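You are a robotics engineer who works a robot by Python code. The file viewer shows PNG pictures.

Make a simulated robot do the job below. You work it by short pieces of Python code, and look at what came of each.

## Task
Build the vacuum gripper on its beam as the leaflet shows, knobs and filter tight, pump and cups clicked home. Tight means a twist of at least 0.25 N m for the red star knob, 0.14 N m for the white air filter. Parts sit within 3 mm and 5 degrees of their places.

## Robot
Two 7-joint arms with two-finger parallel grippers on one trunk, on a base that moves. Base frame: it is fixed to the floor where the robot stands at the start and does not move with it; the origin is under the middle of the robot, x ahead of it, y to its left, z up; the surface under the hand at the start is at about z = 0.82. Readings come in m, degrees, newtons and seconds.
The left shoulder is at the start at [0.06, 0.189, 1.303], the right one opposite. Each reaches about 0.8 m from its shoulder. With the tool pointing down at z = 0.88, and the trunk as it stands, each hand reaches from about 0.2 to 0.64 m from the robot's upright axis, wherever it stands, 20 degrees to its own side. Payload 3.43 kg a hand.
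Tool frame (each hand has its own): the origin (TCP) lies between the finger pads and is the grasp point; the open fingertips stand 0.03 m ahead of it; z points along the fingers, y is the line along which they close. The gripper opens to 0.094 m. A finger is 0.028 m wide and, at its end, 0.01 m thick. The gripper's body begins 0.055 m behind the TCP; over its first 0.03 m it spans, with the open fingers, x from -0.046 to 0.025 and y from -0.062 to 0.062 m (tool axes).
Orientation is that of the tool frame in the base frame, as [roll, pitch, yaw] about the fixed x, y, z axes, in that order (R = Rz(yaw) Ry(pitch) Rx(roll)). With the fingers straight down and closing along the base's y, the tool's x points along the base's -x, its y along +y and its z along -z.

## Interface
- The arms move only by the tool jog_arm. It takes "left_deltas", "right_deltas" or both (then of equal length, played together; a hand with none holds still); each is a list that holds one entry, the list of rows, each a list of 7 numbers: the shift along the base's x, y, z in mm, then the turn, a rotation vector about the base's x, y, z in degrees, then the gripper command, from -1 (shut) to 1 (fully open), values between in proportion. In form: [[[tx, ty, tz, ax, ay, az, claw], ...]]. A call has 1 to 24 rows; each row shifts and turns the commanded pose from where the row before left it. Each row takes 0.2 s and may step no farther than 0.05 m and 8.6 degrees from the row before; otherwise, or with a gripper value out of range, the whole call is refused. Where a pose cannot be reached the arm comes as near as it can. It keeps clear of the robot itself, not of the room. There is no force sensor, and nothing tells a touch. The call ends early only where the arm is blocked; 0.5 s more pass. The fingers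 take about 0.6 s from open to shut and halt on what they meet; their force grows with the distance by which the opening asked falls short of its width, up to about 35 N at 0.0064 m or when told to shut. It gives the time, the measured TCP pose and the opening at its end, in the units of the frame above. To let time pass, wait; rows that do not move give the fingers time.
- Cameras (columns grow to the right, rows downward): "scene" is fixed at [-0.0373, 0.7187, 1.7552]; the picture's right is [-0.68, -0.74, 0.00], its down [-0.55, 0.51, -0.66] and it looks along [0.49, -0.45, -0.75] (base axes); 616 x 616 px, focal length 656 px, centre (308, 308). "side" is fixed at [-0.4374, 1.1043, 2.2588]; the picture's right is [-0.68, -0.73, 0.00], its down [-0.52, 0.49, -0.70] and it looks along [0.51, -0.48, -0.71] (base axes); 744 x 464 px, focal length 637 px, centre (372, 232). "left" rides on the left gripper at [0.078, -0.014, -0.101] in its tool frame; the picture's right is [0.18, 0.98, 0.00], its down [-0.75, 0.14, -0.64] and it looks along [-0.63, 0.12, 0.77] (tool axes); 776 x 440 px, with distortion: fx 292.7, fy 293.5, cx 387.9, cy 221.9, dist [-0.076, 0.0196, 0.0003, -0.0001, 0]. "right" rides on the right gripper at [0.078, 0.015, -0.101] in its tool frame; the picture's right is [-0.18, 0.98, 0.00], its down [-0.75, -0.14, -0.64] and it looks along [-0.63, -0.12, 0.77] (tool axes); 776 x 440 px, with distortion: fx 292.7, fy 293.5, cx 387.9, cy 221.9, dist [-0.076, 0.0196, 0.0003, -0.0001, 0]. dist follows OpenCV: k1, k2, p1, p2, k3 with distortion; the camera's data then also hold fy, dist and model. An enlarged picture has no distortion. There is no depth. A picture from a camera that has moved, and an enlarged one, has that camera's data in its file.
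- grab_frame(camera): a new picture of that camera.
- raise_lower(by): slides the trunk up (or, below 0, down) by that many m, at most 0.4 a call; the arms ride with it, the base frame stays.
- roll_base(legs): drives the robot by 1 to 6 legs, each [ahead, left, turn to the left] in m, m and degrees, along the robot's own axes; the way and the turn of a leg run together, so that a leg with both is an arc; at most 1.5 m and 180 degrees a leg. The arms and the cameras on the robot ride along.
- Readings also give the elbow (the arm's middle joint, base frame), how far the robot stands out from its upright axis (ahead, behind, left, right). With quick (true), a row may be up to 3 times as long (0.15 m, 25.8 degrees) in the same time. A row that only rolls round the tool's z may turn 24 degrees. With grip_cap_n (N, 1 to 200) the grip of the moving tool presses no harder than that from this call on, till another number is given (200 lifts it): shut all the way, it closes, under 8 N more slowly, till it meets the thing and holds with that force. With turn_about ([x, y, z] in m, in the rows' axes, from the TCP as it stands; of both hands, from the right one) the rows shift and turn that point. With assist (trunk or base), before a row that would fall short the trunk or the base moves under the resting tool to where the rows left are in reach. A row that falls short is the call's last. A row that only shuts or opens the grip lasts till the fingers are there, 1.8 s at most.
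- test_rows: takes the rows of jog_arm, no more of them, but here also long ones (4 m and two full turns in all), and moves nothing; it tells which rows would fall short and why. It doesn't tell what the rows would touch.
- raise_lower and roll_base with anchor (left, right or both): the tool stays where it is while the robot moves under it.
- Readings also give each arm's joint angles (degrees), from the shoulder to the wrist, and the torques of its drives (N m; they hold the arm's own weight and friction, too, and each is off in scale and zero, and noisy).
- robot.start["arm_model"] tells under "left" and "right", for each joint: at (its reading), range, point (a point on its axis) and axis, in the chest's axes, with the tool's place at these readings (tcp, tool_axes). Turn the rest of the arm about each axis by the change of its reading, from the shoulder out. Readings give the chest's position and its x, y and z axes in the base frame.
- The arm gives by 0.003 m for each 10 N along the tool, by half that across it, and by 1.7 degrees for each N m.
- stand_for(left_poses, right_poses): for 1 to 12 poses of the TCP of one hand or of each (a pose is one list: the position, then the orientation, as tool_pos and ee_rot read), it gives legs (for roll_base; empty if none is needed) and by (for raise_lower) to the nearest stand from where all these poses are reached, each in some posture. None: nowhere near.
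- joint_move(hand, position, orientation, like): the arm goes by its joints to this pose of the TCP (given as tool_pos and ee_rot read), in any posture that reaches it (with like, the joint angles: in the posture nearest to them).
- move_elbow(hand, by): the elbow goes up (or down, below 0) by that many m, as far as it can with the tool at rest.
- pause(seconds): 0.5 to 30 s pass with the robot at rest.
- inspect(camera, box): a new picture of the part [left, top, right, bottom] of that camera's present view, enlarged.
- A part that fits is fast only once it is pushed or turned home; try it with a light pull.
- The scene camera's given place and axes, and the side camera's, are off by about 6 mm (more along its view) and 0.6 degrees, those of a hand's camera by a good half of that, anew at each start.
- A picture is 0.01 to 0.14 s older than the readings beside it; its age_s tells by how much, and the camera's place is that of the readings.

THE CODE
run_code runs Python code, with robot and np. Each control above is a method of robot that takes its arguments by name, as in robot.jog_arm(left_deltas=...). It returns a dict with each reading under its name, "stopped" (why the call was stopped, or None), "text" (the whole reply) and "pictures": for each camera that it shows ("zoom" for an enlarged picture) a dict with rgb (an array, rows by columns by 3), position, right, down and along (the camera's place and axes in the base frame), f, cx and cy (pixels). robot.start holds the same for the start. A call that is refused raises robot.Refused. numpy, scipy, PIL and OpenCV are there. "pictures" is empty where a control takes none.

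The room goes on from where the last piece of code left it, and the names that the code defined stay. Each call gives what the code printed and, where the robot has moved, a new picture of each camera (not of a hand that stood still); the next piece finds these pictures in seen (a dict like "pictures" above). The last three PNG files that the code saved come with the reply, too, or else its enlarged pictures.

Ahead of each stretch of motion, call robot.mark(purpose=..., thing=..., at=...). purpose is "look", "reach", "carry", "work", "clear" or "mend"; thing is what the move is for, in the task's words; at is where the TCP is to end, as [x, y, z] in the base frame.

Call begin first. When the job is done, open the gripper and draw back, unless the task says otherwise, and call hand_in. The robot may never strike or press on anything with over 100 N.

Request:
begin()

```text
The code runs in /workdir/runs/start0.
time: 0.0
left_tool_pos: [0.2934, 0.2926, 1.1978]
left_ee_rot: [179.9, -0.1, 180.0]
left_width: 0.0941
left_joint angles: [23.8, 1.3, 12.0, 132.7, 0.0, 34.0, -23.8]
left_joint torques: [0.09, -6.22, -6.46, -3.68, -0.01, -0.07, -0.04]
left_elbow: [0.1286, 0.2171, 1.606]
right_tool_pos: [0.349, -0.0226, 1.1345]
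right_ee_rot: [-180.0, -0.1, 179.9]
right_width: 0.094
right_joint angles: [-29.8, 22.4, 10.5, 119.4, 0.0, 27.7, 29.8]
right_joint torques: [1.31, -9.66, -7.39, -2.58, -0.04, -0.04, 0.35]
right_elbow: [0.2152, -0.1021, 1.5606]
trunk travel left (down, up): [-0.875, 0.115]
robot x, y, heading: [0.0053, 0.0047, 0.1]
stands out: [0.403, 0.23, 0.354, 0.277]
chest position: [0.0008, 0.0009, 1.3027]
chest axes: [[1.0, 0.0, -0.0009], [0.0, 1.0, -0.0007], [0.0009, 0.0007, 1.0]]
at 0 s; pictures: scene, right, left, side
```

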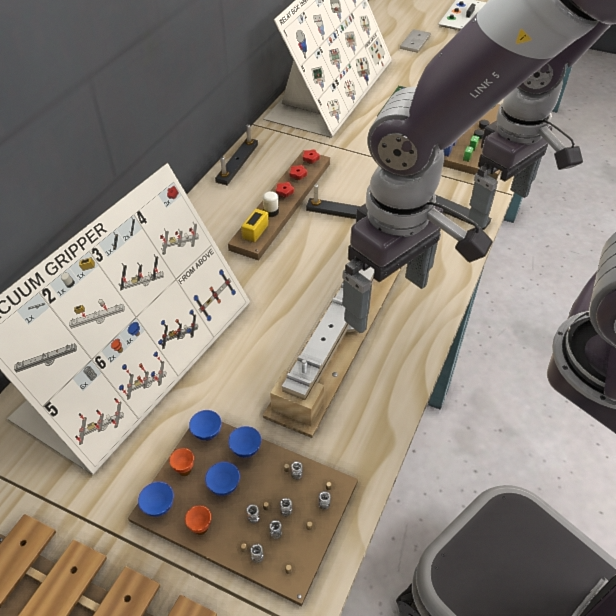

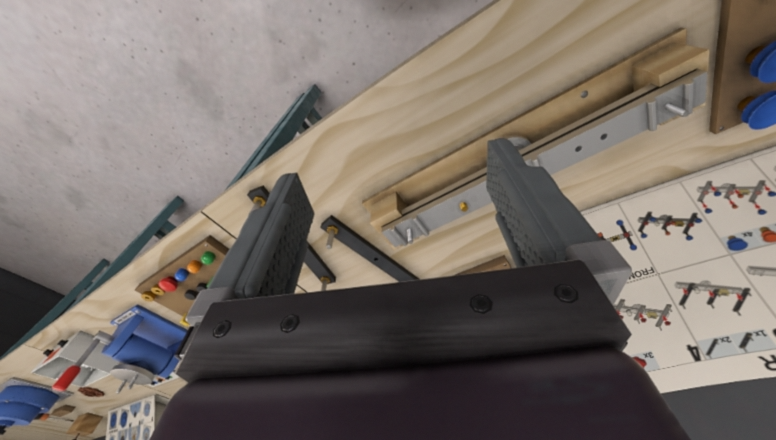

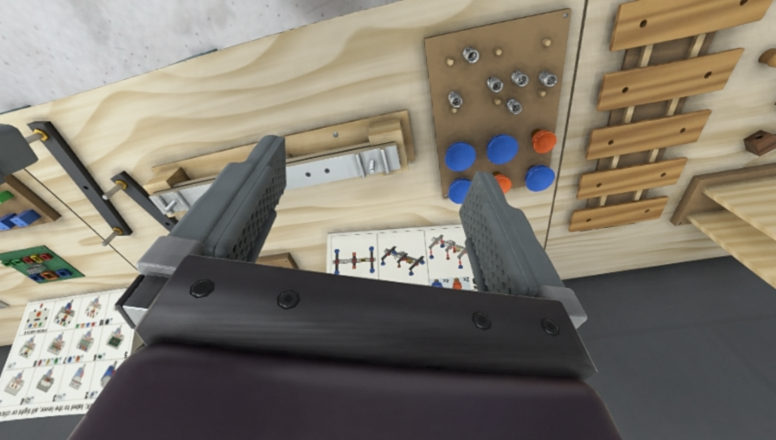

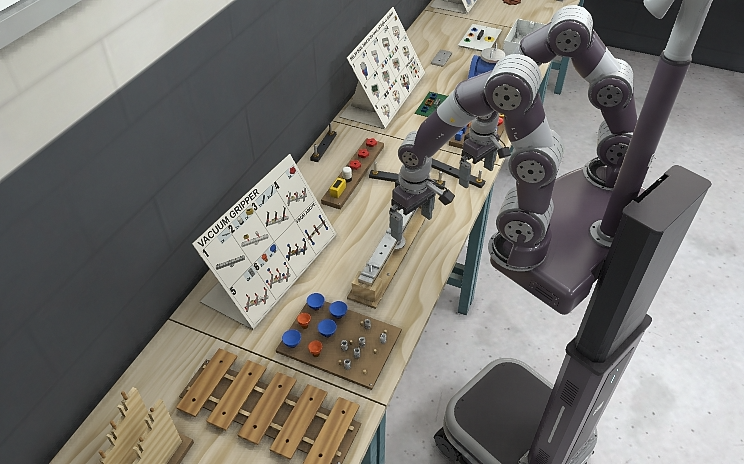

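```python
from PIL import Image
import json
print(robot.start.keys())
print(robot.start['arm_model'])
def save(p,name):
    Image.fromarray(np.asarray(p['rgb']).astype(np.uint8)).save(name)
r=robot.inspect(camera='scene',box=[0,150,260,480])
z=r['pictures']['zoom'];print({k:(v if k!='rgb' else v.shape) for k,v in z.items()})
save(z,'a.png')
r=robot.inspect(camera='scene',box=[0,250,130,380]); save(r['pictures']['zoom'],'b.png')
r=robot.inspect(camera='scene',box=[100,170,230,300]); save(r['pictures']['zoom'],'c.png')
```

```text
dict_keys(['stopped', 'text', 'time', 'left_tool_pos', 'left_ee_rot', 'left_width', 'left_joint angles', 'left_joint torques', 'left_elbow', 'right_tool_pos', 'right_ee_rot', 'right_width', 'right_joint angles', 'right_joint torques', 'right_elbow', 'trunk travel left (down, up)', 'robot x, y, heading', 'stands out', 'chest position', 'chest axes', 'pictures', 'arm_model'])
{'left': {'at': [23.84, 1.34, 11.96, 132.68, -0.01, 34.01, -23.84], 'range': [[-129.0, 129.0], [-18.0, 155.0], [-26.0, 95.0], [2.0, 147.0], [-164.0, 164.0], [-115.0, 55.0], [-172.0, 172.0]], 'point': [[0.0589, 0.1879, -0.0994], [0.0588, 0.1879, 0.0006], [0.062, 0.1892, 0.1593], [0.1262, 0.2175, 0.3059], [0.1968, 0.2488, 0.2537], [0.2911, 0.2905, 0.1013], [0.2911, 0.2905, 0.0313]], 'axis': [[-0.0009, -0.0007, 1.0], [-0.4042, 0.9147, 0.0003], [-0.4042, 0.9147, 0.0003], [-0.4042, 0.9147, 0.0003], [-0.5124, -0.2267, 0.8282], [-0.4041, 0.9147, 0.0004], [-0.001, -0.0008, 1.0]], 'slides': [False, False, False, False, False, False, False], 'tcp': [0.2913, 0.2906, -0.1037], 'tool_axes': [[-1.0, 0.0, -0.001], [0.0, 1.0, 0.0008], [0.001, 0.0008, -1.0]]}, 'right': {'at': [-29.83, 22.42, 10.5, 119.4, -0.01, 27.69, 29.83], 'range': [[-129.0, 129.0], [-18.0, 155.0], [-26.0, 95.0], [2.0, 147.0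], [-164.0, 164.0], [-115.0, 55.0], [-172.0, 172.0]], 'point': [[0.0589, -0.1897, -0.0997], [0.0588, -0.1898, 0.0003], [0.1112, -0.1598, 0.1471], [0.2112, -0.1025, 0.2617], [0.2727, -0.0672, 0.2013], [0.347, -0.0245, 0.0385], [0.3471, -0.0245, -0.0315]], 'axis': [[0.0009, 0.0007, -1.0], [-0.4974, 0.8675, 0.0002], [-0.4974, 0.8675, 0.0002], [-0.4974, 0.8675, 0.0002], [0.4039, 0.2317, -0.885], [-0.4975, 0.8675, 0.0001], [0.0009, 0.0007, -1.0]], 'slides': [False, False, False, False, False, False, False], 'tcp': [0.3472, -0.0244, -0.1665], 'tool_axes': [[-1.0, -0.0001, -0.0009], [-0.0001, 1.0, 0.0007], [0.0009, 0.0007, -1.0]]}}
{'position': array([-0.0373,  0.7187,  1.7552]), 'right': array([-0.6775, -0.7355,  0.    ]), 'down': array([-0.5504,  0.507 , -0.6633]), 'along': array([ 0.4879, -0.4494, -0.7484]), 'f': 1224.3, 'cx': 574.9, 'cy': 294.9, 'age_s': 0.042, 'rgb': (616, 616, 3)}
at 0 s; pictures: a.png, b.png, c.png
```

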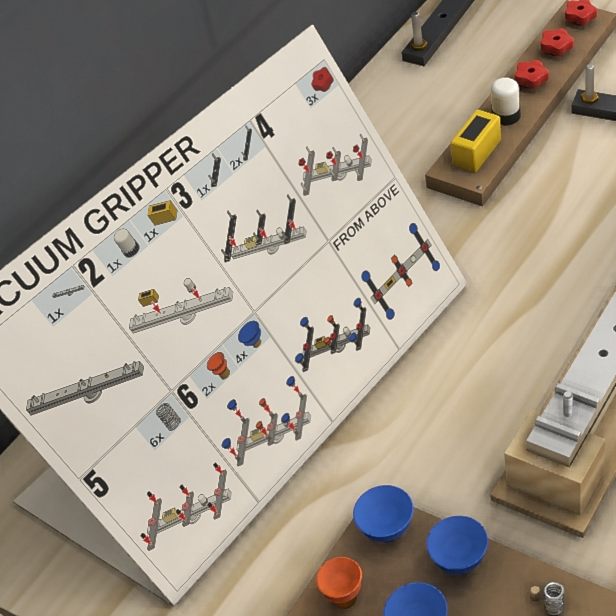

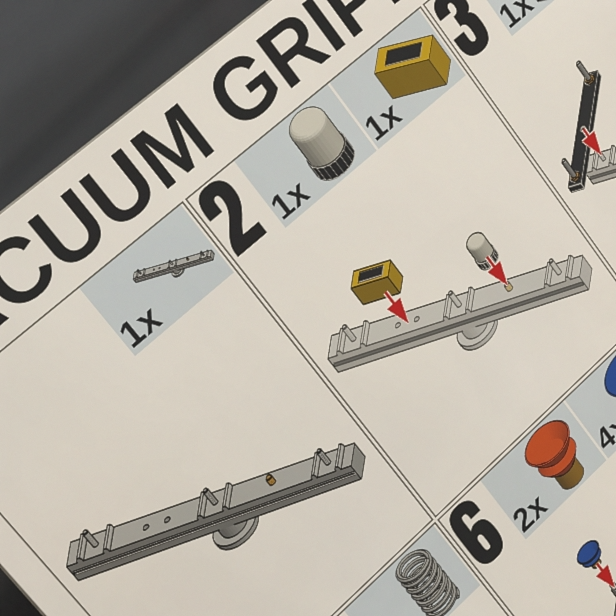

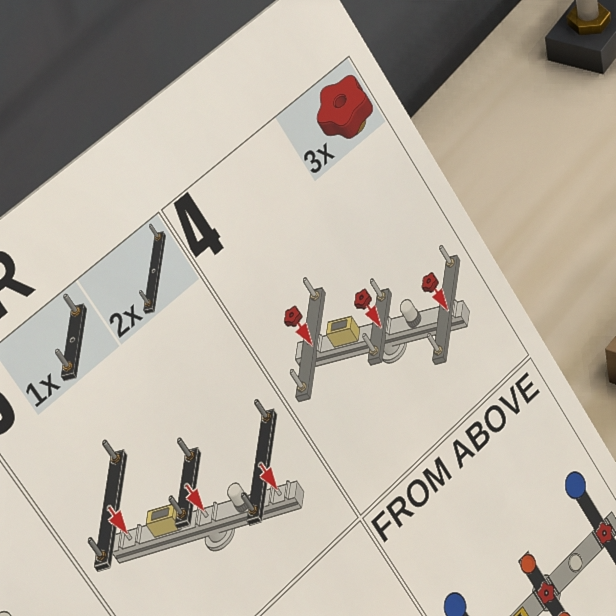

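```python
def zoom(cam,box,name=None):
    r=robot.inspect(camera=cam,box=[int(b) for b in box]); z=r['pictures']['zoom']
    if name: save(z,name)
    return z
zoom('scene',[35,350,145,460],'a.png')
zoom('scene',[90,305,200,415],'b.png')
zoom('scene',[145,245,255,355],'c.png')
```

```text
at 0 s; pictures: a.png, b.png, c.png
```

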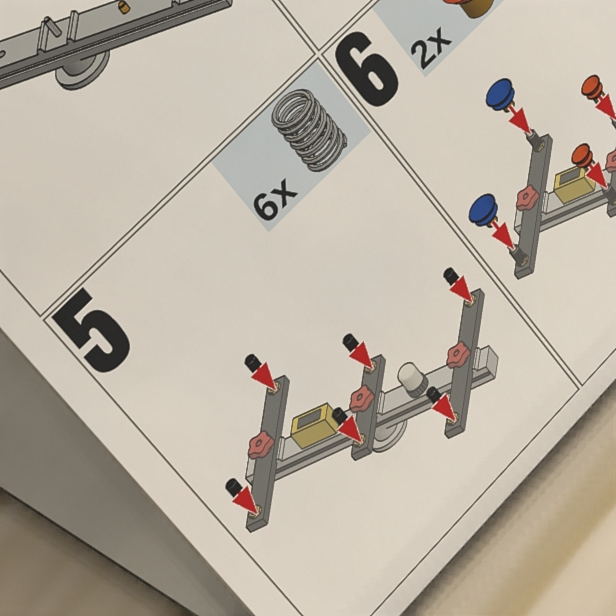

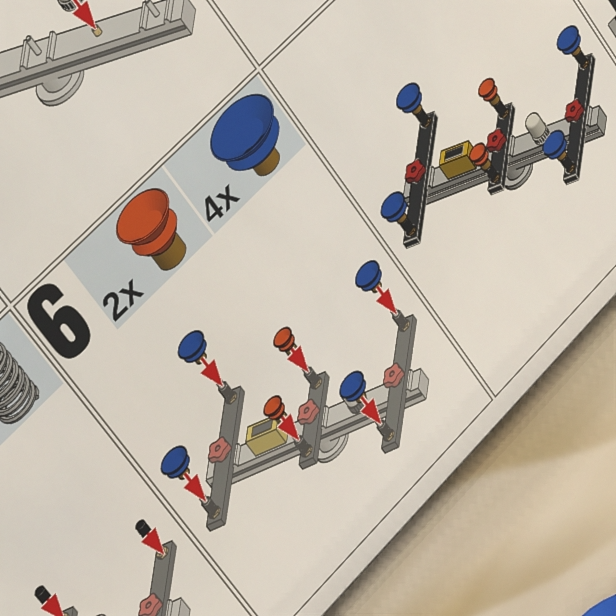

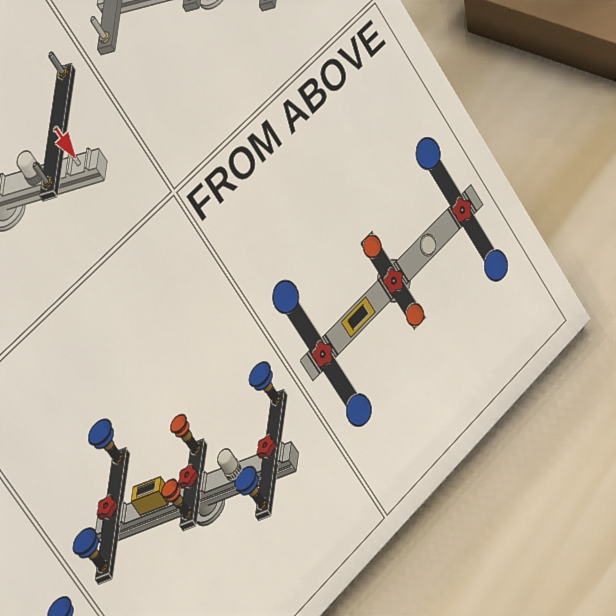

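```python
zoom('scene',[210,120,350,260],'a.png')
zoom('scene',[125,390,365,610],'b.png')
zoom('scene',[250,280,410,440],'c.png')
```

```text
at 0 s; pictures: a.png, b.png, c.png
```

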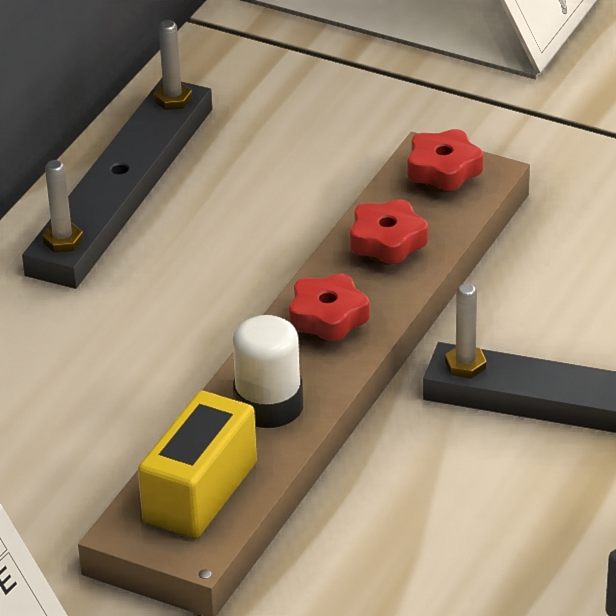

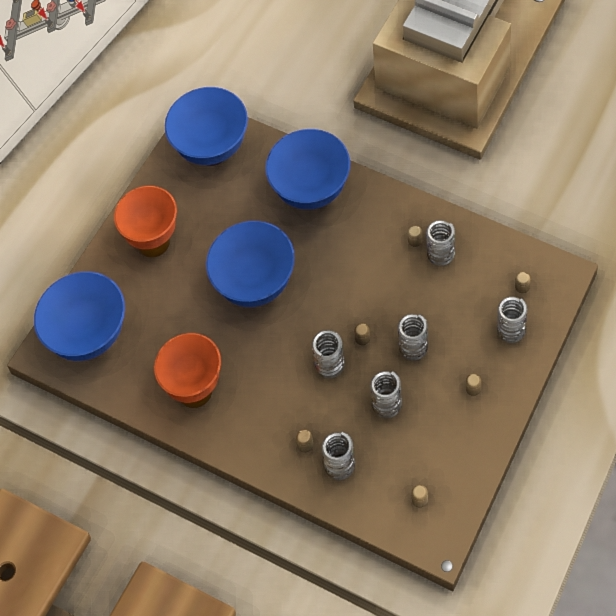

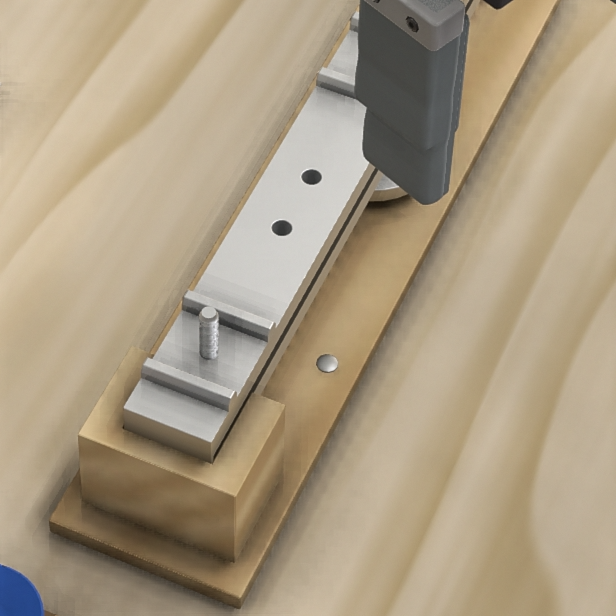

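```python
zoom('left',[410,0,600,210],'a.png')
zoom('left',[20,100,220,260],'b.png')
zoom('left',[260,90,430,210],'c.png')
```

```text
at 0 s; pictures: a.png, b.png, c.png
```

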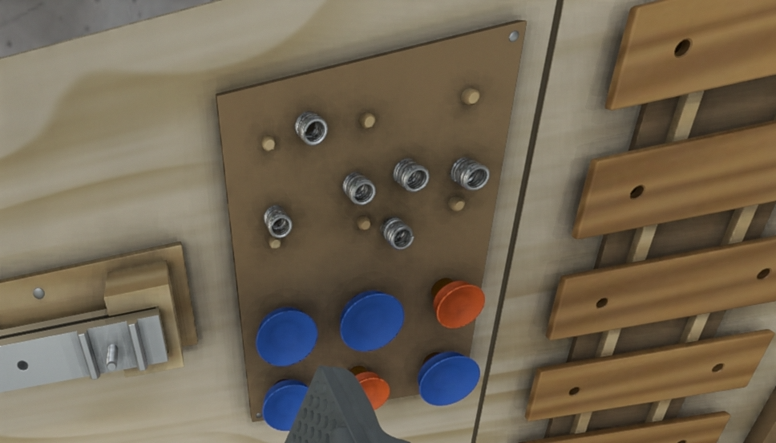

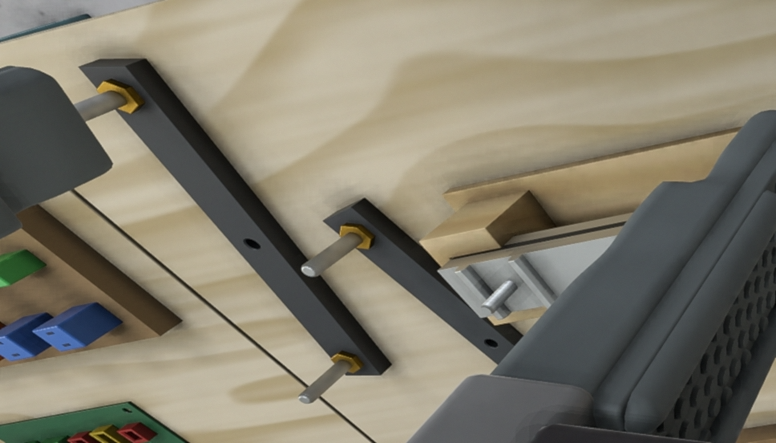

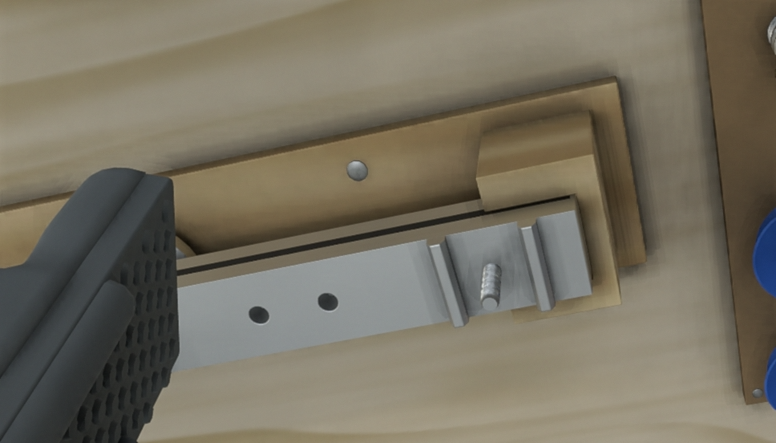

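```python
zoom('right',[230,150,480,310],'a.png')
zoom('right',[490,20,740,180],'b.png')
zoom('side',[300,110,500,310],'c.png')
```

```text
at 0 s; pictures: a.png, b.png, c.png
```

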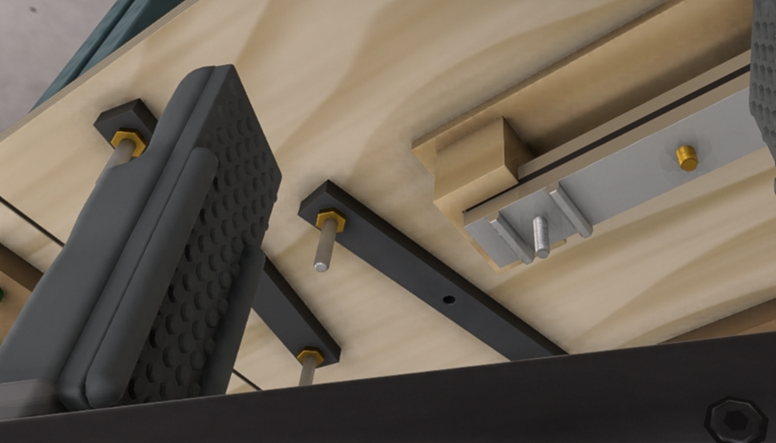

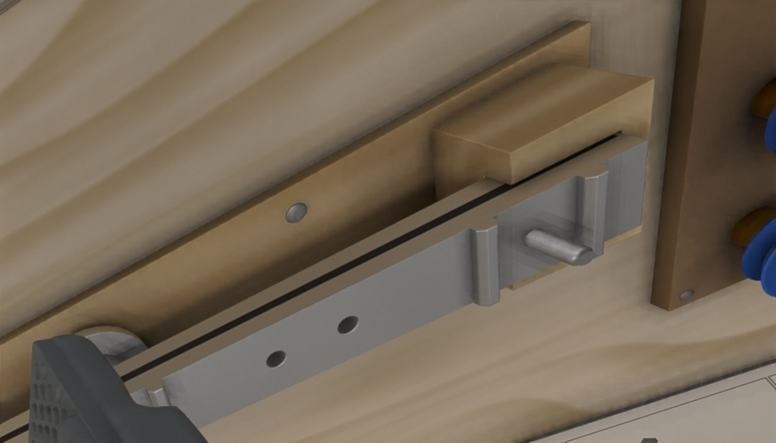

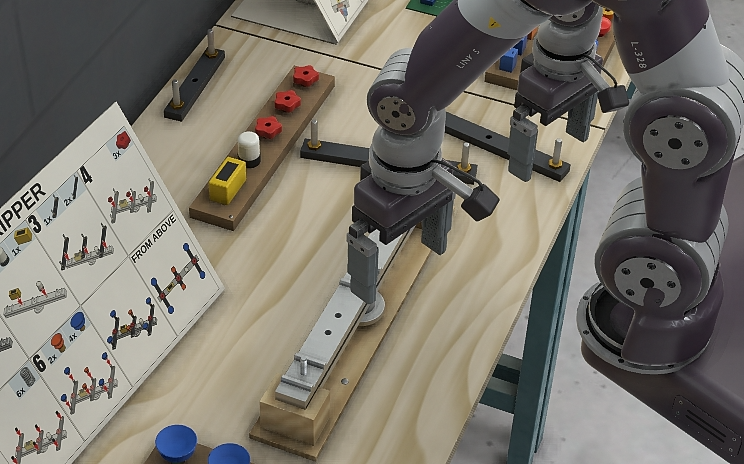

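```python
import cv2, pickle
from scipy.spatial.transform import Rotation as Rot
from scipy.optimize import least_squares
np.set_printoptions(precision=4,suppress=True,linewidth=160)
for c,p in robot.start['pictures'].items():
    print(c,{k:(v if k!='rgb' else v.shape) for k,v in p.items()})
r=robot.grab_frame(camera='left'); print(r.keys()); print(r['text'])
r=robot.inspect(camera='left',box=[260,90,430,210]); print(r.keys()); print(r['text']); print({k:(v if k!='rgb' else v.shape) for k,v in r['pictures']['zoom'].items()})
```

```text
scene {'position': array([-0.0373,  0.7187,  1.7552]), 'right': array([-0.6775, -0.7355,  0.    ]), 'down': array([-0.5504,  0.507 , -0.6633]), 'along': array([ 0.4879, -0.4494, -0.7484]), 'f': 655.9, 'cx': 308.0, 'cy': 308.0, 'age_s': 0.042, 'rgb': (616, 616, 3)}
right {'position': array([ 0.2712, -0.0075,  1.2359]), 'right': array([0.1844, 0.9828, 0.0003]), 'down': array([ 0.7542, -0.1417,  0.6411]), 'along': array([ 0.6302, -0.1179, -0.7674]), 'f': 292.7, 'cx': 387.9, 'cy': 221.9, 'fy': 293.5, 'dist': array([-0.076 ,  0.0196,  0.0003, -0.0001,  0.    ]), 'model': 'radial', 'age_s': 0.039, 'rgb': (440, 776, 3)}
left {'position': array([0.2168, 0.2789, 1.2981]), 'right': array([-0.184 ,  0.9829, -0.0012]), 'down': array([0.7544, 0.142 , 0.6409]), 'along': array([ 0.6301,  0.1171, -0.7675]), 'f': 292.7, 'cx': 387.9, 'cy': 221.9, 'fy': 293.5, 'dist': array([-0.076 ,  0.0196,  0.0003, -0.0001,  0.    ]), 'model': 'radial', 'age_s': 0.033, 'rgb': (440, 776, 3)}
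side {'position': array([-0.4374,  1.1043,  2.2588]), 'right': array([-0.6839, -0.7296,  0.    ]), 'down': array([-0.5186,  0.4861, -0.7034]), 'along': array([ 0.5132, -0.481 , -0.7108]), 'f': 637.4, 'cx': 372.0, 'cy': 232.0, 'age_s': 0.023, 'rgb': (464, 744, 3)}
dict_keys(['stopped', 'text', 'taken', 'pictures'])
taken
dict_keys(['stopped', 'text', '3.58 times; it has an f, cx and cy of its own', 'pictures'])
3.58 times; it has an f, cx and cy of its own
{'position': array([0.2168, 0.2789, 1.2981]), 'right': array([-0.184 ,  0.9829, -0.0012]), 'down': array([0.7544, 0.142 , 0.6409]), 'along': array([ 0.6301,  0.1171, -0.7675]), 'f': 1048.6, 'cx': 546.9, 'cy': 485.1, 'age_s': 0.033, 'rgb': (443, 776, 3)}
at 0 s; pictures: 018_zoom.png
```

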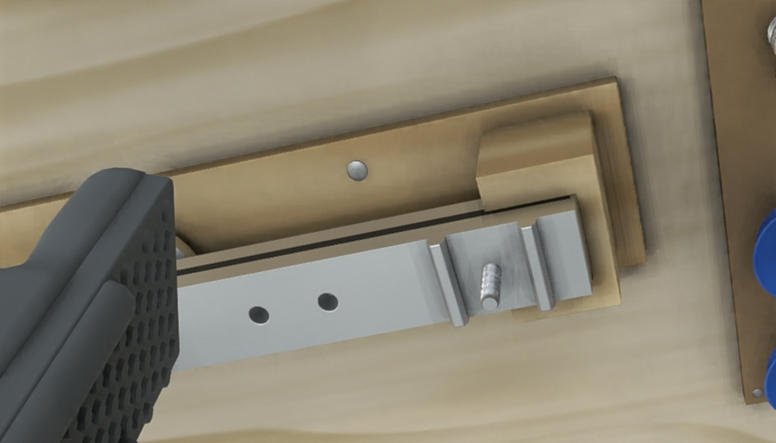

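```python
PICS={}   # id -> dict
CAL={c:np.zeros(6) for c in ['scene','side','left','right']}  # rotvec (cam axes), shift (cam axes)
def addpic(cam,p,tag=None):
    i=len(PICS); q=dict(p); q['cam']=cam; q['id']=i; q['tag']=tag; PICS[i]=q; return i
def camRT(p,cal=None):
    R=np.array([p['right'],p['down'],p['along']],float).T
    U,_,Vt=np.linalg.svd(R); R=U@Vt
    c=(CAL if cal is None else cal)[p['cam']]
    return R@Rot.from_rotvec(c[:3]).as_matrix(), np.array(p['position'],float)+R@c[3:]
def proj(p,P,cal=None):
    if isinstance(p,(int,np.integer)): p=PICS[p]
    R,t=camRT(p,cal); P=np.asarray(P,float); X=(P-t)@R
    x=X[...,0]/X[...,2]; y=X[...,1]/X[...,2]
    if 'dist' in p:
        k1,k2,p1,p2,k3=p['dist']; r2=x*x+y*y; d=1+k1*r2+k2*r2*r2+k3*r2**3
        x,y=x*d+2*p1*x*y+p2*(r2+2*x*x), y*d+p1*(r2+2*y*y)+2*p2*x*y
    return np.stack([p['f']*x+p['cx'],p.get('fy',p['f'])*y+p['cy']],-1)
def ray(p,u,v,cal=None):
    if isinstance(p,(int,np.integer)): p=PICS[p]
    R,t=camRT(p,cal)
    x=(u-p['cx'])/p['f']; y=(v-p['cy'])/p.get('fy',p['f'])
    if 'dist' in p:
        xy=cv2.undistortPointsIter(np.array([[[x,y]]],float),np.eye(3),np.array(p['dist'],float),None,None,(3,50,1e-9)).ravel(); x,y=xy
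    d=R@np.array([x,y,1.]); return t,d/np.linalg.norm(d)
def onz(p,u,v,z):
    t,d=ray(p,u,v); return t+d*(z-t[2])/d[2]
def tri(obs):
    A=np.zeros((3,3));b=np.zeros(3)
    for p,u,v in obs:
        t,d=ray(p,u,v); M=np.eye(3)-np.outer(d,d); A+=M; b+=M@t
    P=np.linalg.solve(A,b)
    return P,[round(1000*float(np.linalg.norm(np.cross(P-ray(p,u,v)[0],ray(p,u,v)[1]))),2) for p,u,v in obs]
CUR={c:addpic(c,p,'start') for c,p in robot.start['pictures'].items()}
def Z(cam,box,name=None):
    r=robot.inspect(camera=cam,box=[int(round(b)) for b in box]); z=r['pictures']['zoom']
    i=addpic(cam,z)
    if name: save(z,name); print(name,'= pic',i)
    return i
print(CUR)
s,l,rr,sd=CUR['scene'],CUR['left'],CUR['right'],CUR['side']
print('hole1',tri([(s,323,339),(l,350,176),(rr,604,137)]))
print('hole2',tri([(s,331,326),(l,331,179),(rr,578,149)]))
for n,uv,z in [('pump',(255,218),.87),('filter',(270,197),.88),('k1',(285,188),.86),('k2',(298,171),.86),('k3',(311,154),.86),('short',(237,158),.83),
  ('b1',(205,424),.87),('b2',(245,440),.87),('b3',(222,477),.87),('b4',(156,497),.87),('o1',(182,459),.87),('o2',(198,517),.87),('s1',(297,466),.86),('s2',(325,496),.86),('s6',(257,549),.86)]:
    print(n,onz(s,*uv,z))
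for uv in [(340,616),(395,488),(485,240)]: print('edge',onz(s,*uv,.82))
for uv in [(93,473),(250,305)]: print('leaflet bottom',onz(s,*uv,.82))
```

```text
{'scene': 0, 'right': 1, 'left': 2, 'side': 3}
hole1 (array([0.4607, 0.2442, 0.8966]), [13.83, 19.79, 9.87])
hole2 (array([0.4731, 0.2142, 0.895 ]), [14.33, 20.21, 9.63])
pump [0.7951 0.0999 0.87  ]
filter [0.8161 0.041  0.88  ]
k1 [ 0.837  -0.0185  0.86  ]
k2 [ 0.8628 -0.08    0.86  ]
k3 [ 0.8902 -0.1451  0.86  ]
short [ 1.0281 -0.0345  0.83  ]
b1 [0.4708 0.469  0.87  ]
b2 [0.4066 0.4409 0.87  ]
b3 [0.3815 0.5046 0.87  ]
b4 [0.4209 0.5935 0.87  ]
o1 [0.4454 0.5307 0.87  ]
o2 [0.3557 0.567  0.87  ]
s1 [0.3241 0.4083 0.86  ]
s2 [0.2608 0.4105 0.86  ]
s6 [0.268  0.5329 0.86  ]
edge [0.136  0.5006 0.82  ]
edge [0.2109 0.3088 0.82  ]
edge [ 0.461  -0.2452  0.82  ]
leaflet bottom [0.5467 0.6362 0.82  ]
leaflet bottom [0.6532 0.2335 0.82  ]
at 0 s; pictures: none, as the robot has not moved
```

```python
SZ={'scene':(616,616),'side':(744,464),'left':(776,440),'right':(776,440)}
def ZP(cam,P,k=6,name=None):
    u,v=proj(CUR[cam],P); W,H=SZ[cam]; w=W/k;h=H/k
    x0=min(max(u-w/2,0),W-w); y0=min(max(v-h/2,0),H-h)
    return Z(cam,[x0,y0,x0+w,y0+h],name)
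def crop(i,uv,half=50,sc=3,marks=(),label='',curves=(),gam=1.0):
    im=np.asarray(PICS[i]['rgb']).astype(np.uint8)
    if gam!=1: im=(255*(im/255.)**gam).astype(np.uint8)
    x0=int(round(uv[0]-half)); y0=int(round(uv[1]-half))
    M=np.array([[sc,0,-x0*sc+(sc-1)/2],[0,sc,-y0*sc+(sc-1)/2]],float)
    c=cv2.warpAffine(im,M,(int(2*half*sc),int(2*half*sc)),flags=cv2.INTER_CUBIC)
    step=20 if half>=30 else 10
    if half>100: step=50
    for x in range((x0//step+1)*step,x0+2*half,step):
        X=int((x-x0)*sc); cv2.line(c,(X,0),(X,6),(255,255,0),1); cv2.putText(c,str(x),(X-10,16),0,.32,(255,255,0),1,cv2.LINE_AA)
    for y in range((y0//step+1)*step,y0+2*half,step):
        Y=int((y-y0)*sc); cv2.line(c,(0,Y),(6,Y),(255,255,0),1); cv2.putText(c,str(y),(7,Y+3),0,.32,(255,255,0),1,cv2.LINE_AA)
    for m in marks:
        X=((m[0]-x0)*sc-.5);Y=((m[1]-y0)*sc-.5)
        if abs(X)<5000 and abs(Y)<5000: cv2.drawMarker(c,(int(round(X)),int(round(Y))),(0,255,0),cv2.MARKER_CROSS,9,1)
    for cu in curves:
        for m in cu:
            X=((m[0]-x0)*sc-.5);Y=((m[1]-y0)*sc-.5)
            if 0<=X<c.shape[1]-1 and 0<=Y<c.shape[0]-1: c[int(round(Y)),int(round(X))]=(0,255,0)
    cv2.putText(c,f'{i} {label}',(30,c.shape[0]-5),0,.42,(0,255,255),1,cv2.LINE_AA)
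    return c
def montage(cs,name,n=4):
    h=max(c.shape[0] for c in cs);w=max(c.shape[1] for c in cs); n=min(n,len(cs))
    rows=(len(cs)+n-1)//n; M=np.zeros((rows*(h+2),n*(w+2),3),np.uint8)
    for k,c in enumerate(cs): M[(k//n)*(h+2):(k//n)*(h+2)+c.shape[0],(k%n)*(w+2):(k%n)*(w+2)+c.shape[1]]=c
    Image.fromarray(M).save(name)
R0={}
R0['hole1']=tri([(s,323,339),(l,327,170),(rr,604,137)]);R0['hole2']=tri([(s,331,326),(l,308,175),(rr,578,149)])
R0['studL']=tri([(s,304,362),(l,372,167),(rr,686,111)])
R0['dome']=tri([(s,335,374),(l,335,135),(rr,584,94)])
R0['studR']=tri([(l,168,207),(rr,408,240)])
R0['A1']=tri([(l,105,198),(rr,329,246)])
R0['Ah']=tri([(l,165,226),(rr,376,259)])
for k,v in R0.items(): print(k,v)
```

```text
hole1 (array([0.458 , 0.2298, 0.8989]), [4.7, 2.54, 3.69])
hole2 (array([0.4702, 0.2003, 0.8992]), [5.46, 3.06, 2.88])
studL (array([0.4283, 0.2978, 0.9228]), [3.13, 3.36, 3.26])
dome (array([0.4259, 0.2312, 0.8341]), [5.62, 3.89, 3.04])
studR (array([ 0.5659, -0.0329,  0.9211]), [2.55, 2.55])
A1 (array([ 0.5858, -0.1647,  0.8941]), [0.96, 0.96])
Ah (array([ 0.6731, -0.1055,  0.8553]), [2.54, 2.54])
at 0 s; pictures: none, as the robot has not moved
```

```python
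ZZ={}
cs=[]
for n in ['hole1','hole2','studL','dome']:
    for cam in ['scene','side','left','right']:
        i=ZP(cam,R0[n][0]); ZZ[n,cam]=i
        cs.append(crop(i,proj(i,R0[n][0]),half=50,sc=2.5,label=n+' '+cam))
montage(cs,'a.png',4)
```

```text
at 0 s; pictures: a.png
```

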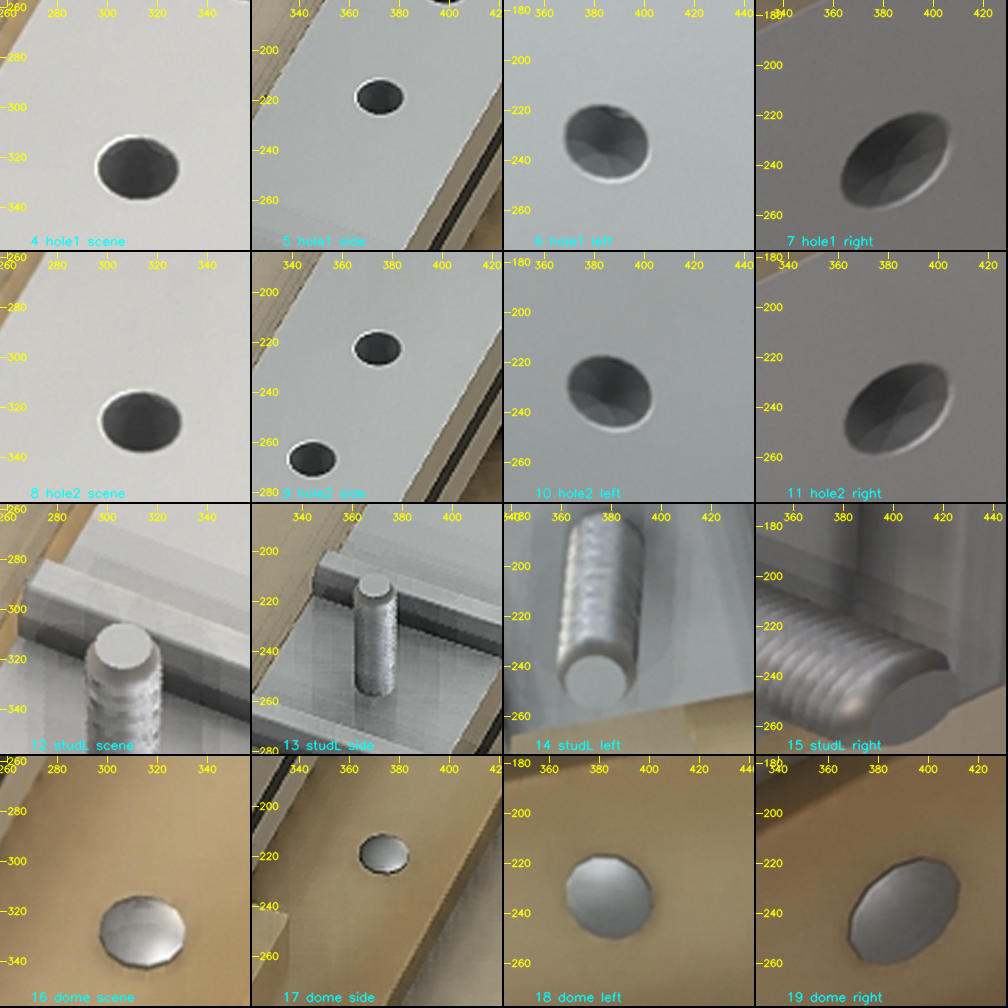

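```python
from scipy.ndimage import map_coordinates, gaussian_filter
def imf(i,sig=0.8):
    p=PICS[i]; key='f%.1f'%sig
    return gaussian_filter(np.asarray(p['rgb']).astype(np.float32),(sig,sig,0))
def samp(im,uv):
    return np.stack([map_coordinates(im[...,k],[uv[...,1]-.5,uv[...,0]-.5],order=1,mode='nearest') for k in range(im.shape[2])],-1)
def circ(C,r,n=72,ax=None,th=None):
    if th is None: th=np.arange(n)*2*np.pi/n
    if ax is None: e1,e2=np.array([1.,0,0]),np.array([0,1.,0])
    else:
        ax=np.asarray(ax,float)/np.linalg.norm(ax); e1=np.cross([0,1.,0],ax); e1/=np.linalg.norm(e1); e2=np.cross(ax,e1)
    return np.asarray(C)+r*(np.cos(th)[:,None]*e1+np.sin(th)[:,None]*e2)
def fitcirc(i,uv,z,r,ws=(5,3,2),fixr=False,th=None,sign=0,ax=None,ch=None,C0=None):
    im=imf(i)
    if ch is not None: im=(im@np.asarray(ch,np.float32))[...,None]
    C=onz(i,uv[0],uv[1],z) if C0 is None else np.array(C0,float)
    if th is None: th=np.arange(72)*2*np.pi/72
    H,W=im.shape[:2]
    for w in ws:
        q=proj(i,circ(C,r,th=th,ax=ax)); tq=proj(i,circ(C,r,th=th+1e-3,ax=ax))-q
        nn=np.stack([tq[:,1],-tq[:,0]],-1); nn/=np.linalg.norm(nn,axis=1)[:,None]
        nn*=np.sign(((q-proj(i,C))*nn).sum(1))[:,None]
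        t=np.arange(-w,w+.01,.25)
        pr=samp(im,q[:,None]+nn[:,None]*t[None,:,None]); g=np.gradient(pr,axis=1)
        G=np.linalg.norm(g,axis=2) if sign==0 else np.maximum(sign*g.mean(2),0)
        k=G.argmax(1); ok=(k>0)&(k<len(t)-1)&(q[:,0]>2)&(q[:,0]<W-2)&(q[:,1]>2)&(q[:,1]<H-2); gm=G.max(1)
        wt=np.sqrt(np.minimum(gm/np.percentile(gm,70),1))*ok
        e=q+nn*t[k][:,None]
        def res(x):
            return wt*((proj(i,circ([x[0]/1e3,x[1]/1e3,C[2]],r if fixr else x[2]/1e3,th=th,ax=ax))-e)*nn).sum(1)
        o=least_squares(res,[C[0]*1e3,C[1]*1e3,r*1e3],loss='cauchy',f_scale=.6)
        C=np.array([o.x[0]/1e3,o.x[1]/1e3,C[2]]); r=r if fixr else o.x[2]/1e3
    return dict(i=i,uv=proj(i,C),C=C,r=r,rms=float(np.median(np.abs(res(o.x))[ok])),curve=proj(i,circ(C,r,ax=ax,n=40)))
OBS=[]  # (pic, name, u, v, sigma)
def addobs(n,i,uv,sg=0.6):
    global OBS
    OBS=[o for o in OBS if not (o[0]==i and o[1]==n)]
    OBS.append((i,n,float(uv[0]),float(uv[1]),sg))
cs=[]
G={('hole1','scene'):(312,324.5),('hole1','side'):(372,219),('hole1','left'):(385,233),('hole1','right'):(385,238),
('hole2','scene'):(313,326),('hole2','side'):(374,222),('hole2','left'):(386,232),('hole2','right'):(384,238),
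('studL','scene'):(307,315),('studL','side'):(369,213),('studL','left'):(373,245),('studL','right'):(402,253),
('dome','scene'):(314,328),('dome','side'):(374,219),('dome','left'):(384,233),('dome','right'):(390,239)}
for (n,cam),uv in G.items():
    i=ZZ[n,cam]; f=fitcirc(i,uv,R0[n][0][2],{'hole1':.0045,'hole2':.0045,'studL':.003,'dome':.005}[n],ws=(3,2,2))
    print(n,cam,f['uv'],round(f['r']*1e3,2),round(f['rms'],2)); addobs(n,i,f['uv'])
    cs.append(crop(i,f['uv'],half=30,sc=3,label=n+' '+cam,curves=[f['curve']]))
montage(cs,'a.png',4)
```

```text
hole1 scene [312.3533 324.5641] 4.42 0.22
hole1 side [372.2905 219.0329] 4.41 0.22
hole1 left [384.9987 232.7183] 4.36 0.22
hole1 right [384.2721 238.2809] 4.33 0.25
hole2 scene [313.6594 326.1867] 4.42 0.21
hole2 side [374.4237 222.7698] 4.42 0.05
hole2 left [386.2561 231.953 ] 4.36 0.2
hole2 right [383.2109 240.7018] 4.33 0.25
studL scene [306.377 314.69 ] 3.0 0.19
studL side [369.0581 213.4592] 2.91 0.01
studL left [373.8313 246.3363] 2.94 0.11
studL right [401.1243 253.3154] 3.23 0.52
dome scene [313.7384 327.8377] 4.87 0.22
dome side [373.4406 218.9418] 4.84 0.23
dome left [383.7885 234.2894] 4.81 0.17
dome right [390.793  239.8257] 4.89 0.2
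at 0 s; pictures: a.png
```

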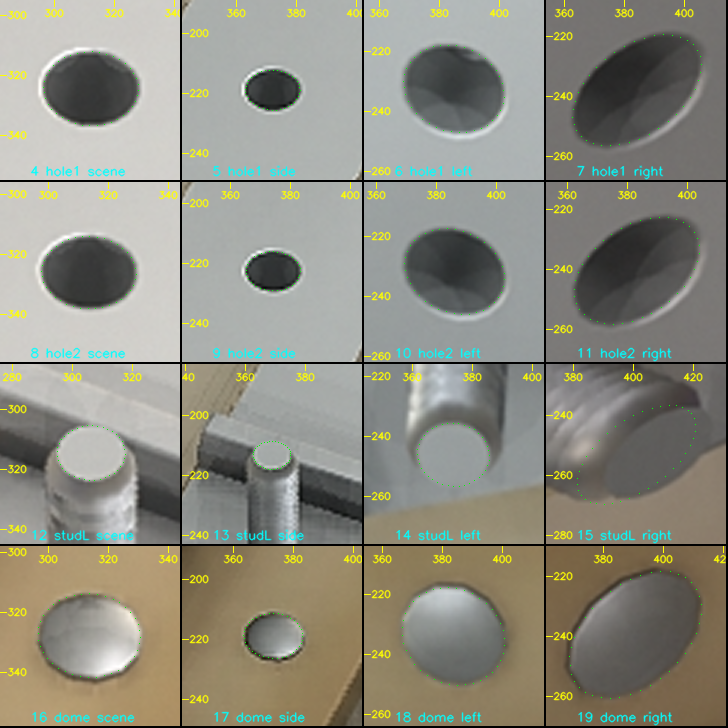

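```python
addobs('studL',15,(405.5,254),1.0)
PTS={}
CAMS=['scene','side','left','right']
PRI={'scene':(np.radians(.45),.005),'side':(np.radians(.45),.005),'left':(np.radians(.28),.0025),'right':(np.radians(.28),.0025)}
EXTRA=[]  # functions (pts)->residual list
POSEKEY={} # pic id -> pose key
def posekey(i):
    p=PICS[i]; return (p['cam'],)+tuple(np.round(p['position'],4))
DP={}  # posekey -> 6 vec of pose noise (cam axes)
_camRT0=camRT
def camRT(p,cal=None):
    if '_R' not in p:
        R=np.array([p['right'],p['down'],p['along']],float).T
        U,_,Vt=np.linalg.svd(R); p['_R']=U@Vt; p['_k']=posekey(p['id'])
    R=p['_R']
    c=(CAL if cal is None else cal)[p['cam']]
    t=np.array(p['position'],float)+R@c[3:]
    R=R@Rot.from_rotvec(c[:3]).as_matrix()
    d=DP.get(p['_k'])
    if d is not None: R=Rot.from_rotvec(d[:3]).as_matrix()@R; t=t+d[3:]
    return R,t
def BA(sig_pos=.0004,sig_rot=np.radians(.06),verbose=True):
    names=sorted({o[1] for o in OBS if len({posekey(q[0]) for q in OBS if q[1]==o[1]})>1})
    obs=[o for o in OBS if o[1] in names]
    keys=sorted({posekey(o[0]) for o in obs if PICS[o[0]]['cam'] in('left','right')})
    for n in names:
        if n not in PTS: PTS[n]=tri([(o[0],o[2],o[3]) for o in obs if o[1]==n])[0]
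    x0=np.concatenate([CAL[c] for c in CAMS]+[DP.get(k,np.zeros(6)) for k in keys]+[PTS[n] for n in names])*1e3
    def unpack(x):
        x=x/1e3
        for k,c in enumerate(CAMS): CAL[c]=x[6*k:6*k+6]
        o=24
        for k in keys: DP[k]=x[o:o+6]; o+=6
        for n in names: PTS[n]=x[o:o+3]; o+=3
    bypic={}
    for o in obs: bypic.setdefault(o[0],[]).append(o)
    def res(x):
        unpack(x); r=[]
        for i,os_ in bypic.items():
            q=proj(i,np.array([PTS[o[1]] for o in os_]))
            r.append(((q-np.array([o[2:4] for o in os_]))/np.array([o[4] for o in os_])[:,None]).ravel())
        for c in CAMS: r.append(CAL[c][:3]/PRI[c][0]); r.append(CAL[c][3:]/PRI[c][1])
        for k in keys: r.append(DP[k][:3]/sig_rot); r.append(DP[k][3:]/sig_pos)
        for f in EXTRA: r.append(np.atleast_1d(f(PTS)))
        return np.concatenate(r)
    o=least_squares(res,x0,loss='soft_l1',f_scale=2.,x_scale='jac',max_nfev=30); unpack(o.x)
    global COV,BANAMES,BAKEYS
    COV=np.linalg.pinv(o.jac.T@o.jac); sd_=np.sqrt(np.diag(COV)); BANAMES=names;BAKEYS=keys
    if verbose:
        for k,c in enumerate(CAMS): print(c,'rot deg',np.degrees(CAL[c][:3]).round(2),'mm',(CAL[c][3:]*1e3).round(2),'sd',np.degrees(sd_[6*k:6*k+3]/1e3).round(2),sd_[6*k+3:6*k+6].round(2))
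        off=24+6*len(keys)
        for k,n in enumerate(names):
            rs=[(PICS[q[0]]['cam'][:2],round(float(np.linalg.norm(proj(q[0],PTS[n])-q[2:4])),1)) for q in obs if q[1]==n]
            if verbose==True or n in verbose: print(n,(PTS[n]*1e3).round(1),sd_[off+3*k:off+3*k+3].round(1),' '.join(f'{a}{b}' for a,b in rs))
BA()
Z0=0.83
guess={
 'A1':(tri([(l,105,198),(rr,329,246)])[0],['side','left','right']),
 'Ah':(tri([(l,165,226),(rr,376,259)])[0],['left','right']),
 'studR':(tri([(l,168,207),(rr,408,240)])[0],['left','right']),
}
for k,v in guess.items(): print(k,v)
Z('side',[360,130,500,220],'a.png')
Z('left',[20,110,190,260],'b.png')
Z('right',[300,190,440,300],'c.png')
```

```text
scene rot deg [ 0.26 -0.22 -0.09] mm [-1.14  0.57  5.14] sd [0.19 0.2  0.25] [3.34 3.24 4.02]
side rot deg [-0.18 -0.08  0.37] mm [-1.31 -0.25 -0.67] sd [0.15 0.15 0.29] [4.35 4.31 4.73]
left rot deg [-0.01  0.27  0.04] mm [ 1.57  0.44 -0.72] sd [0.2  0.23 0.19] [2.14 1.89 2.04]
right rot deg [-0.02 -0.12 -0.16] mm [-1.65 -0.15 -0.07] sd [0.22 0.25 0.2 ] [2.4  1.99 2.05]
dome [429.6 232.7 831. ] [2.7 2.5 3.5] sc0.3 si0.1 le0.2 ri0.1
hole1 [462.3 231.  895.5] [2.7 2.4 3.1] sc0.2 si0.1 le0.2 ri0.0
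hole2 [474.4 201.5 895.7] [2.8 2.4 3.2] sc0.2 si0.1 le0.1 ri0.1
studL [434.3 299.2 923. ] [2.5 2.4 2.9] sc0.0 si0.2 le0.1 ri0.1
A1 (array([ 0.5972, -0.1734,  0.8812]), ['side', 'left', 'right'])
Ah (array([ 0.6863, -0.1116,  0.8421]), ['left', 'right'])
studR (array([ 0.5742, -0.0362,  0.9115]), ['left', 'right'])
a.png = pic 20
b.png = pic 21
c.png = pic 22
at 0 s; pictures: a.png, b.png, c.png
```

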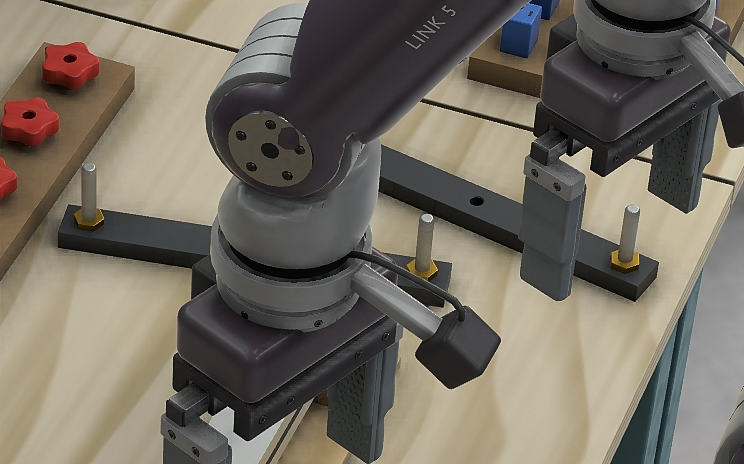

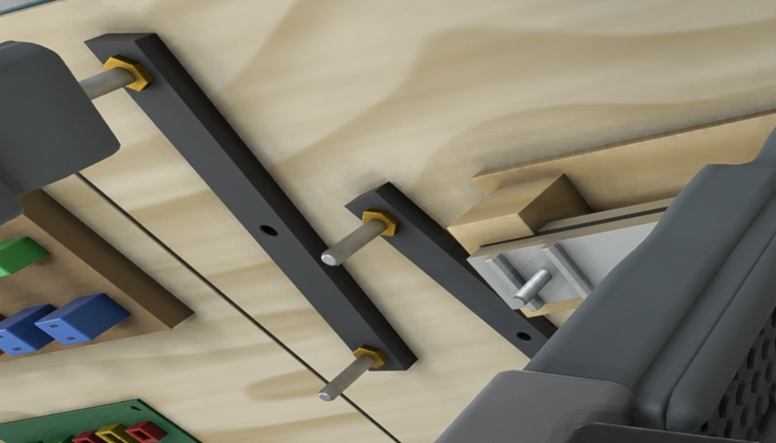

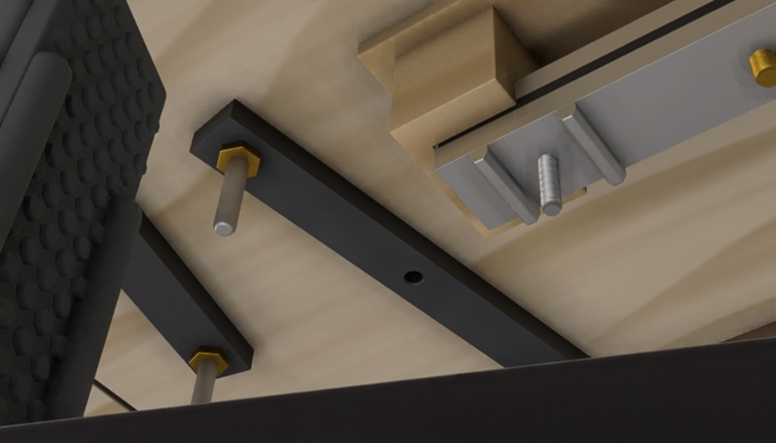

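```python
cs=[]
def meas(n,i,uv,z,r,ws=(4,2,2),show=True,half=25,sg=.6,add=True,**k):
    f=fitcirc(i,uv,z,r,ws=ws,**k)
    if add: addobs(n,i,f['uv'],sg)
    print(n,PICS[i]['cam'],f['uv'].round(1),'r',round(f['r']*1e3,2),'rms',round(f['rms'],2),(f['C']*1e3).round(1))
    if show: cs.append(crop(i,f['uv'],half=half,sc=75/half,label=n,curves=[f['curve']]))
    return f
meas('A1',20,(426,217),.88,.003,ws=(2,2));meas('A1',21,(328,259),.88,.003,ws=(3,2));meas('A1',22,(223,229),.88,.003,ws=(3,2))
meas('Ah',21,(523,336),.835,.0045);meas('Ah',22,(413,277),.835,.0045)
meas('Bh',21,(268,230),.835,.0045);meas('Bh',20,(476,201),.835,.0045)
meas('studR',21,(520,303),.92,.003,ws=(3,2));meas('studR',22,(552,209),.92,.003,ws=(3,2))
meas('B2',21,(324,396),.88,.003,ws=(3,2));meas('B1',20,(632,207),.88,.003,ws=(2,2)); meas('A2',20,(88,166),.88,.003,ws=(2,2))
montage(cs,'a.png',6)
Z('scene',[210,115,313,218],'b.png')
Z('side',[300,120,400,215],'c.png')
```

```text
A1 side [427.4 217.9] r 3.84 rms 0.22 [ 599.7 -178.3  880. ]
A1 left [328.7 260. ] r 4.06 rms 0.27 [ 598.7 -175.5  880. ]
A1 right [223.4 228.7] r 3.73 rms 0.24 [ 599.8 -175.   880. ]
Ah left [524.1 336.5] r 4.42 rms 0.25 [ 690.  -111.9  835. ]
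Ah right [413.6 277.1] r 4.48 rms 0.24 [ 691.2 -112.9  835. ]
Bh left [269.2 230.6] r 4.43 rms 0.33 [ 620.4 -252.9  835. ]
Bh side [476.8 201.5] r 4.6 rms 0.22 [ 622.1 -256.7  835. ]
studR left [518.7 303.3] r 3.27 rms 0.19 [576.  -35.2 920. ]
studR right [552.1 208.4] r 3.79 rms 0.26 [574.8 -32.2 920. ]
B2 left [325.1 397.1] r 4.29 rms 0.25 [ 732.9 -233.5  880. ]
B1 side [633.3 208.2] r 3.82 rms 0.21 [ 513.9 -282.   880. ]
A2 side [ 89.7 167. ] r 3.75 rms 0.15 [788.5 -55.9 880. ]
b.png = pic 23
c.png = pic 24
at 0 s; pictures: a.png, b.png, c.png
```

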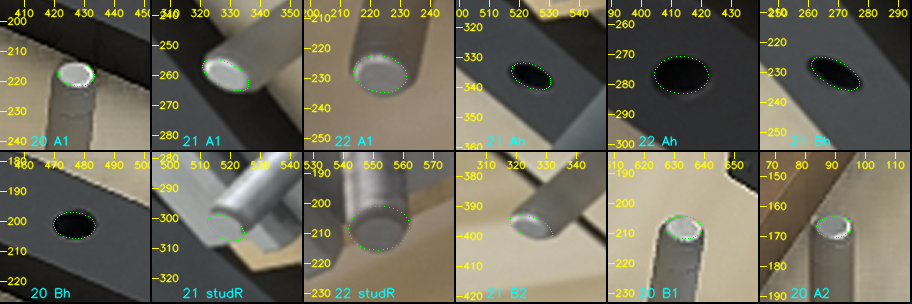

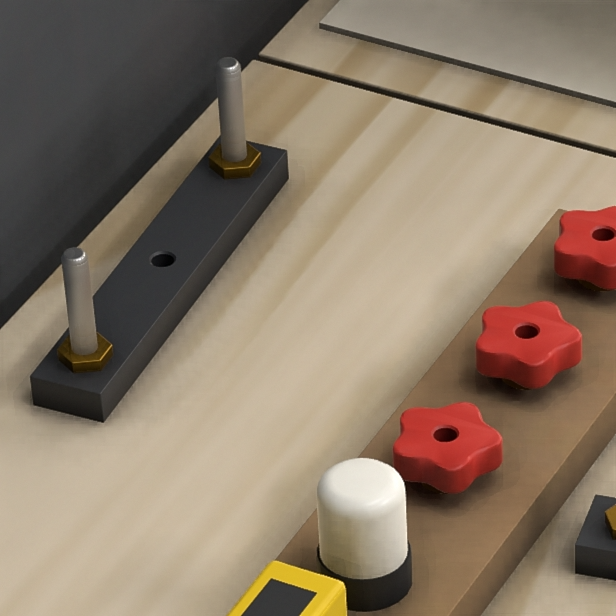

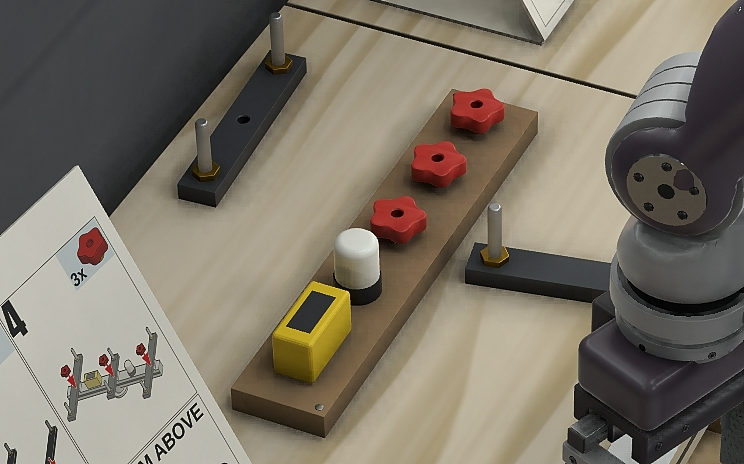

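```python
cs=[]
addobs('studR',21,(519,303.5),1.);addobs('studR',22,(552.3,210),1.)
for o in list(OBS):
    if o[1] in('A1','B1','B2','A2'): addobs(o[1],o[0],o[2:4],1.2)
meas('Sh',23,(162,259),.835,.0045);meas('Sh',24,(243,119),.835,.0045,ws=(3,2))
meas('K1',23,(446,434),.865,.004);meas('K1',24,(398,213),.865,.004,ws=(3,2))
meas('K2',23,(527,331),.865,.004);meas('K2',24,(437,158),.865,.004,ws=(3,2))
meas('K3',23,(603,234),.865,.004);meas('K3',24,(476,104),.865,.004,ws=(3,2))
montage(cs,'a.png',8)
i1=Z('scene',[235,450,365,610],'b.png')
i2=Z('left',[425,5,585,125],'c.png')
```

```text
Sh scene [163.  260.6] r 4.44 rms 0.2 [1032.5  -29.9  835. ]
Sh side [243.7 120. ] r 4.51 rms 0.23 [1031.1  -28.8  835. ]
K1 scene [445.5 435.1] r 4.24 rms 0.18 [844.4 -14.6 865. ]
K1 side [397.5 213.5] r 4.31 rms 0.23 [844.2 -13.9 865. ]
K2 scene [526.6 332.1] r 4.23 rms 0.15 [870.4 -77.4 865. ]
K2 side [437.8 158.2] r 4.3 rms 0.25 [870.1 -76.6 865. ]
K3 scene [603.1 234.8] r 4.19 rms 0.2 [ 896.4 -140.1  865. ]
K3 side [476.8 104.4] r 4.36 rms 0.21 [ 896.4 -139.8  865. ]
b.png = pic 25
c.png = pic 26
at 0 s; pictures: a.png, b.png, c.png
```

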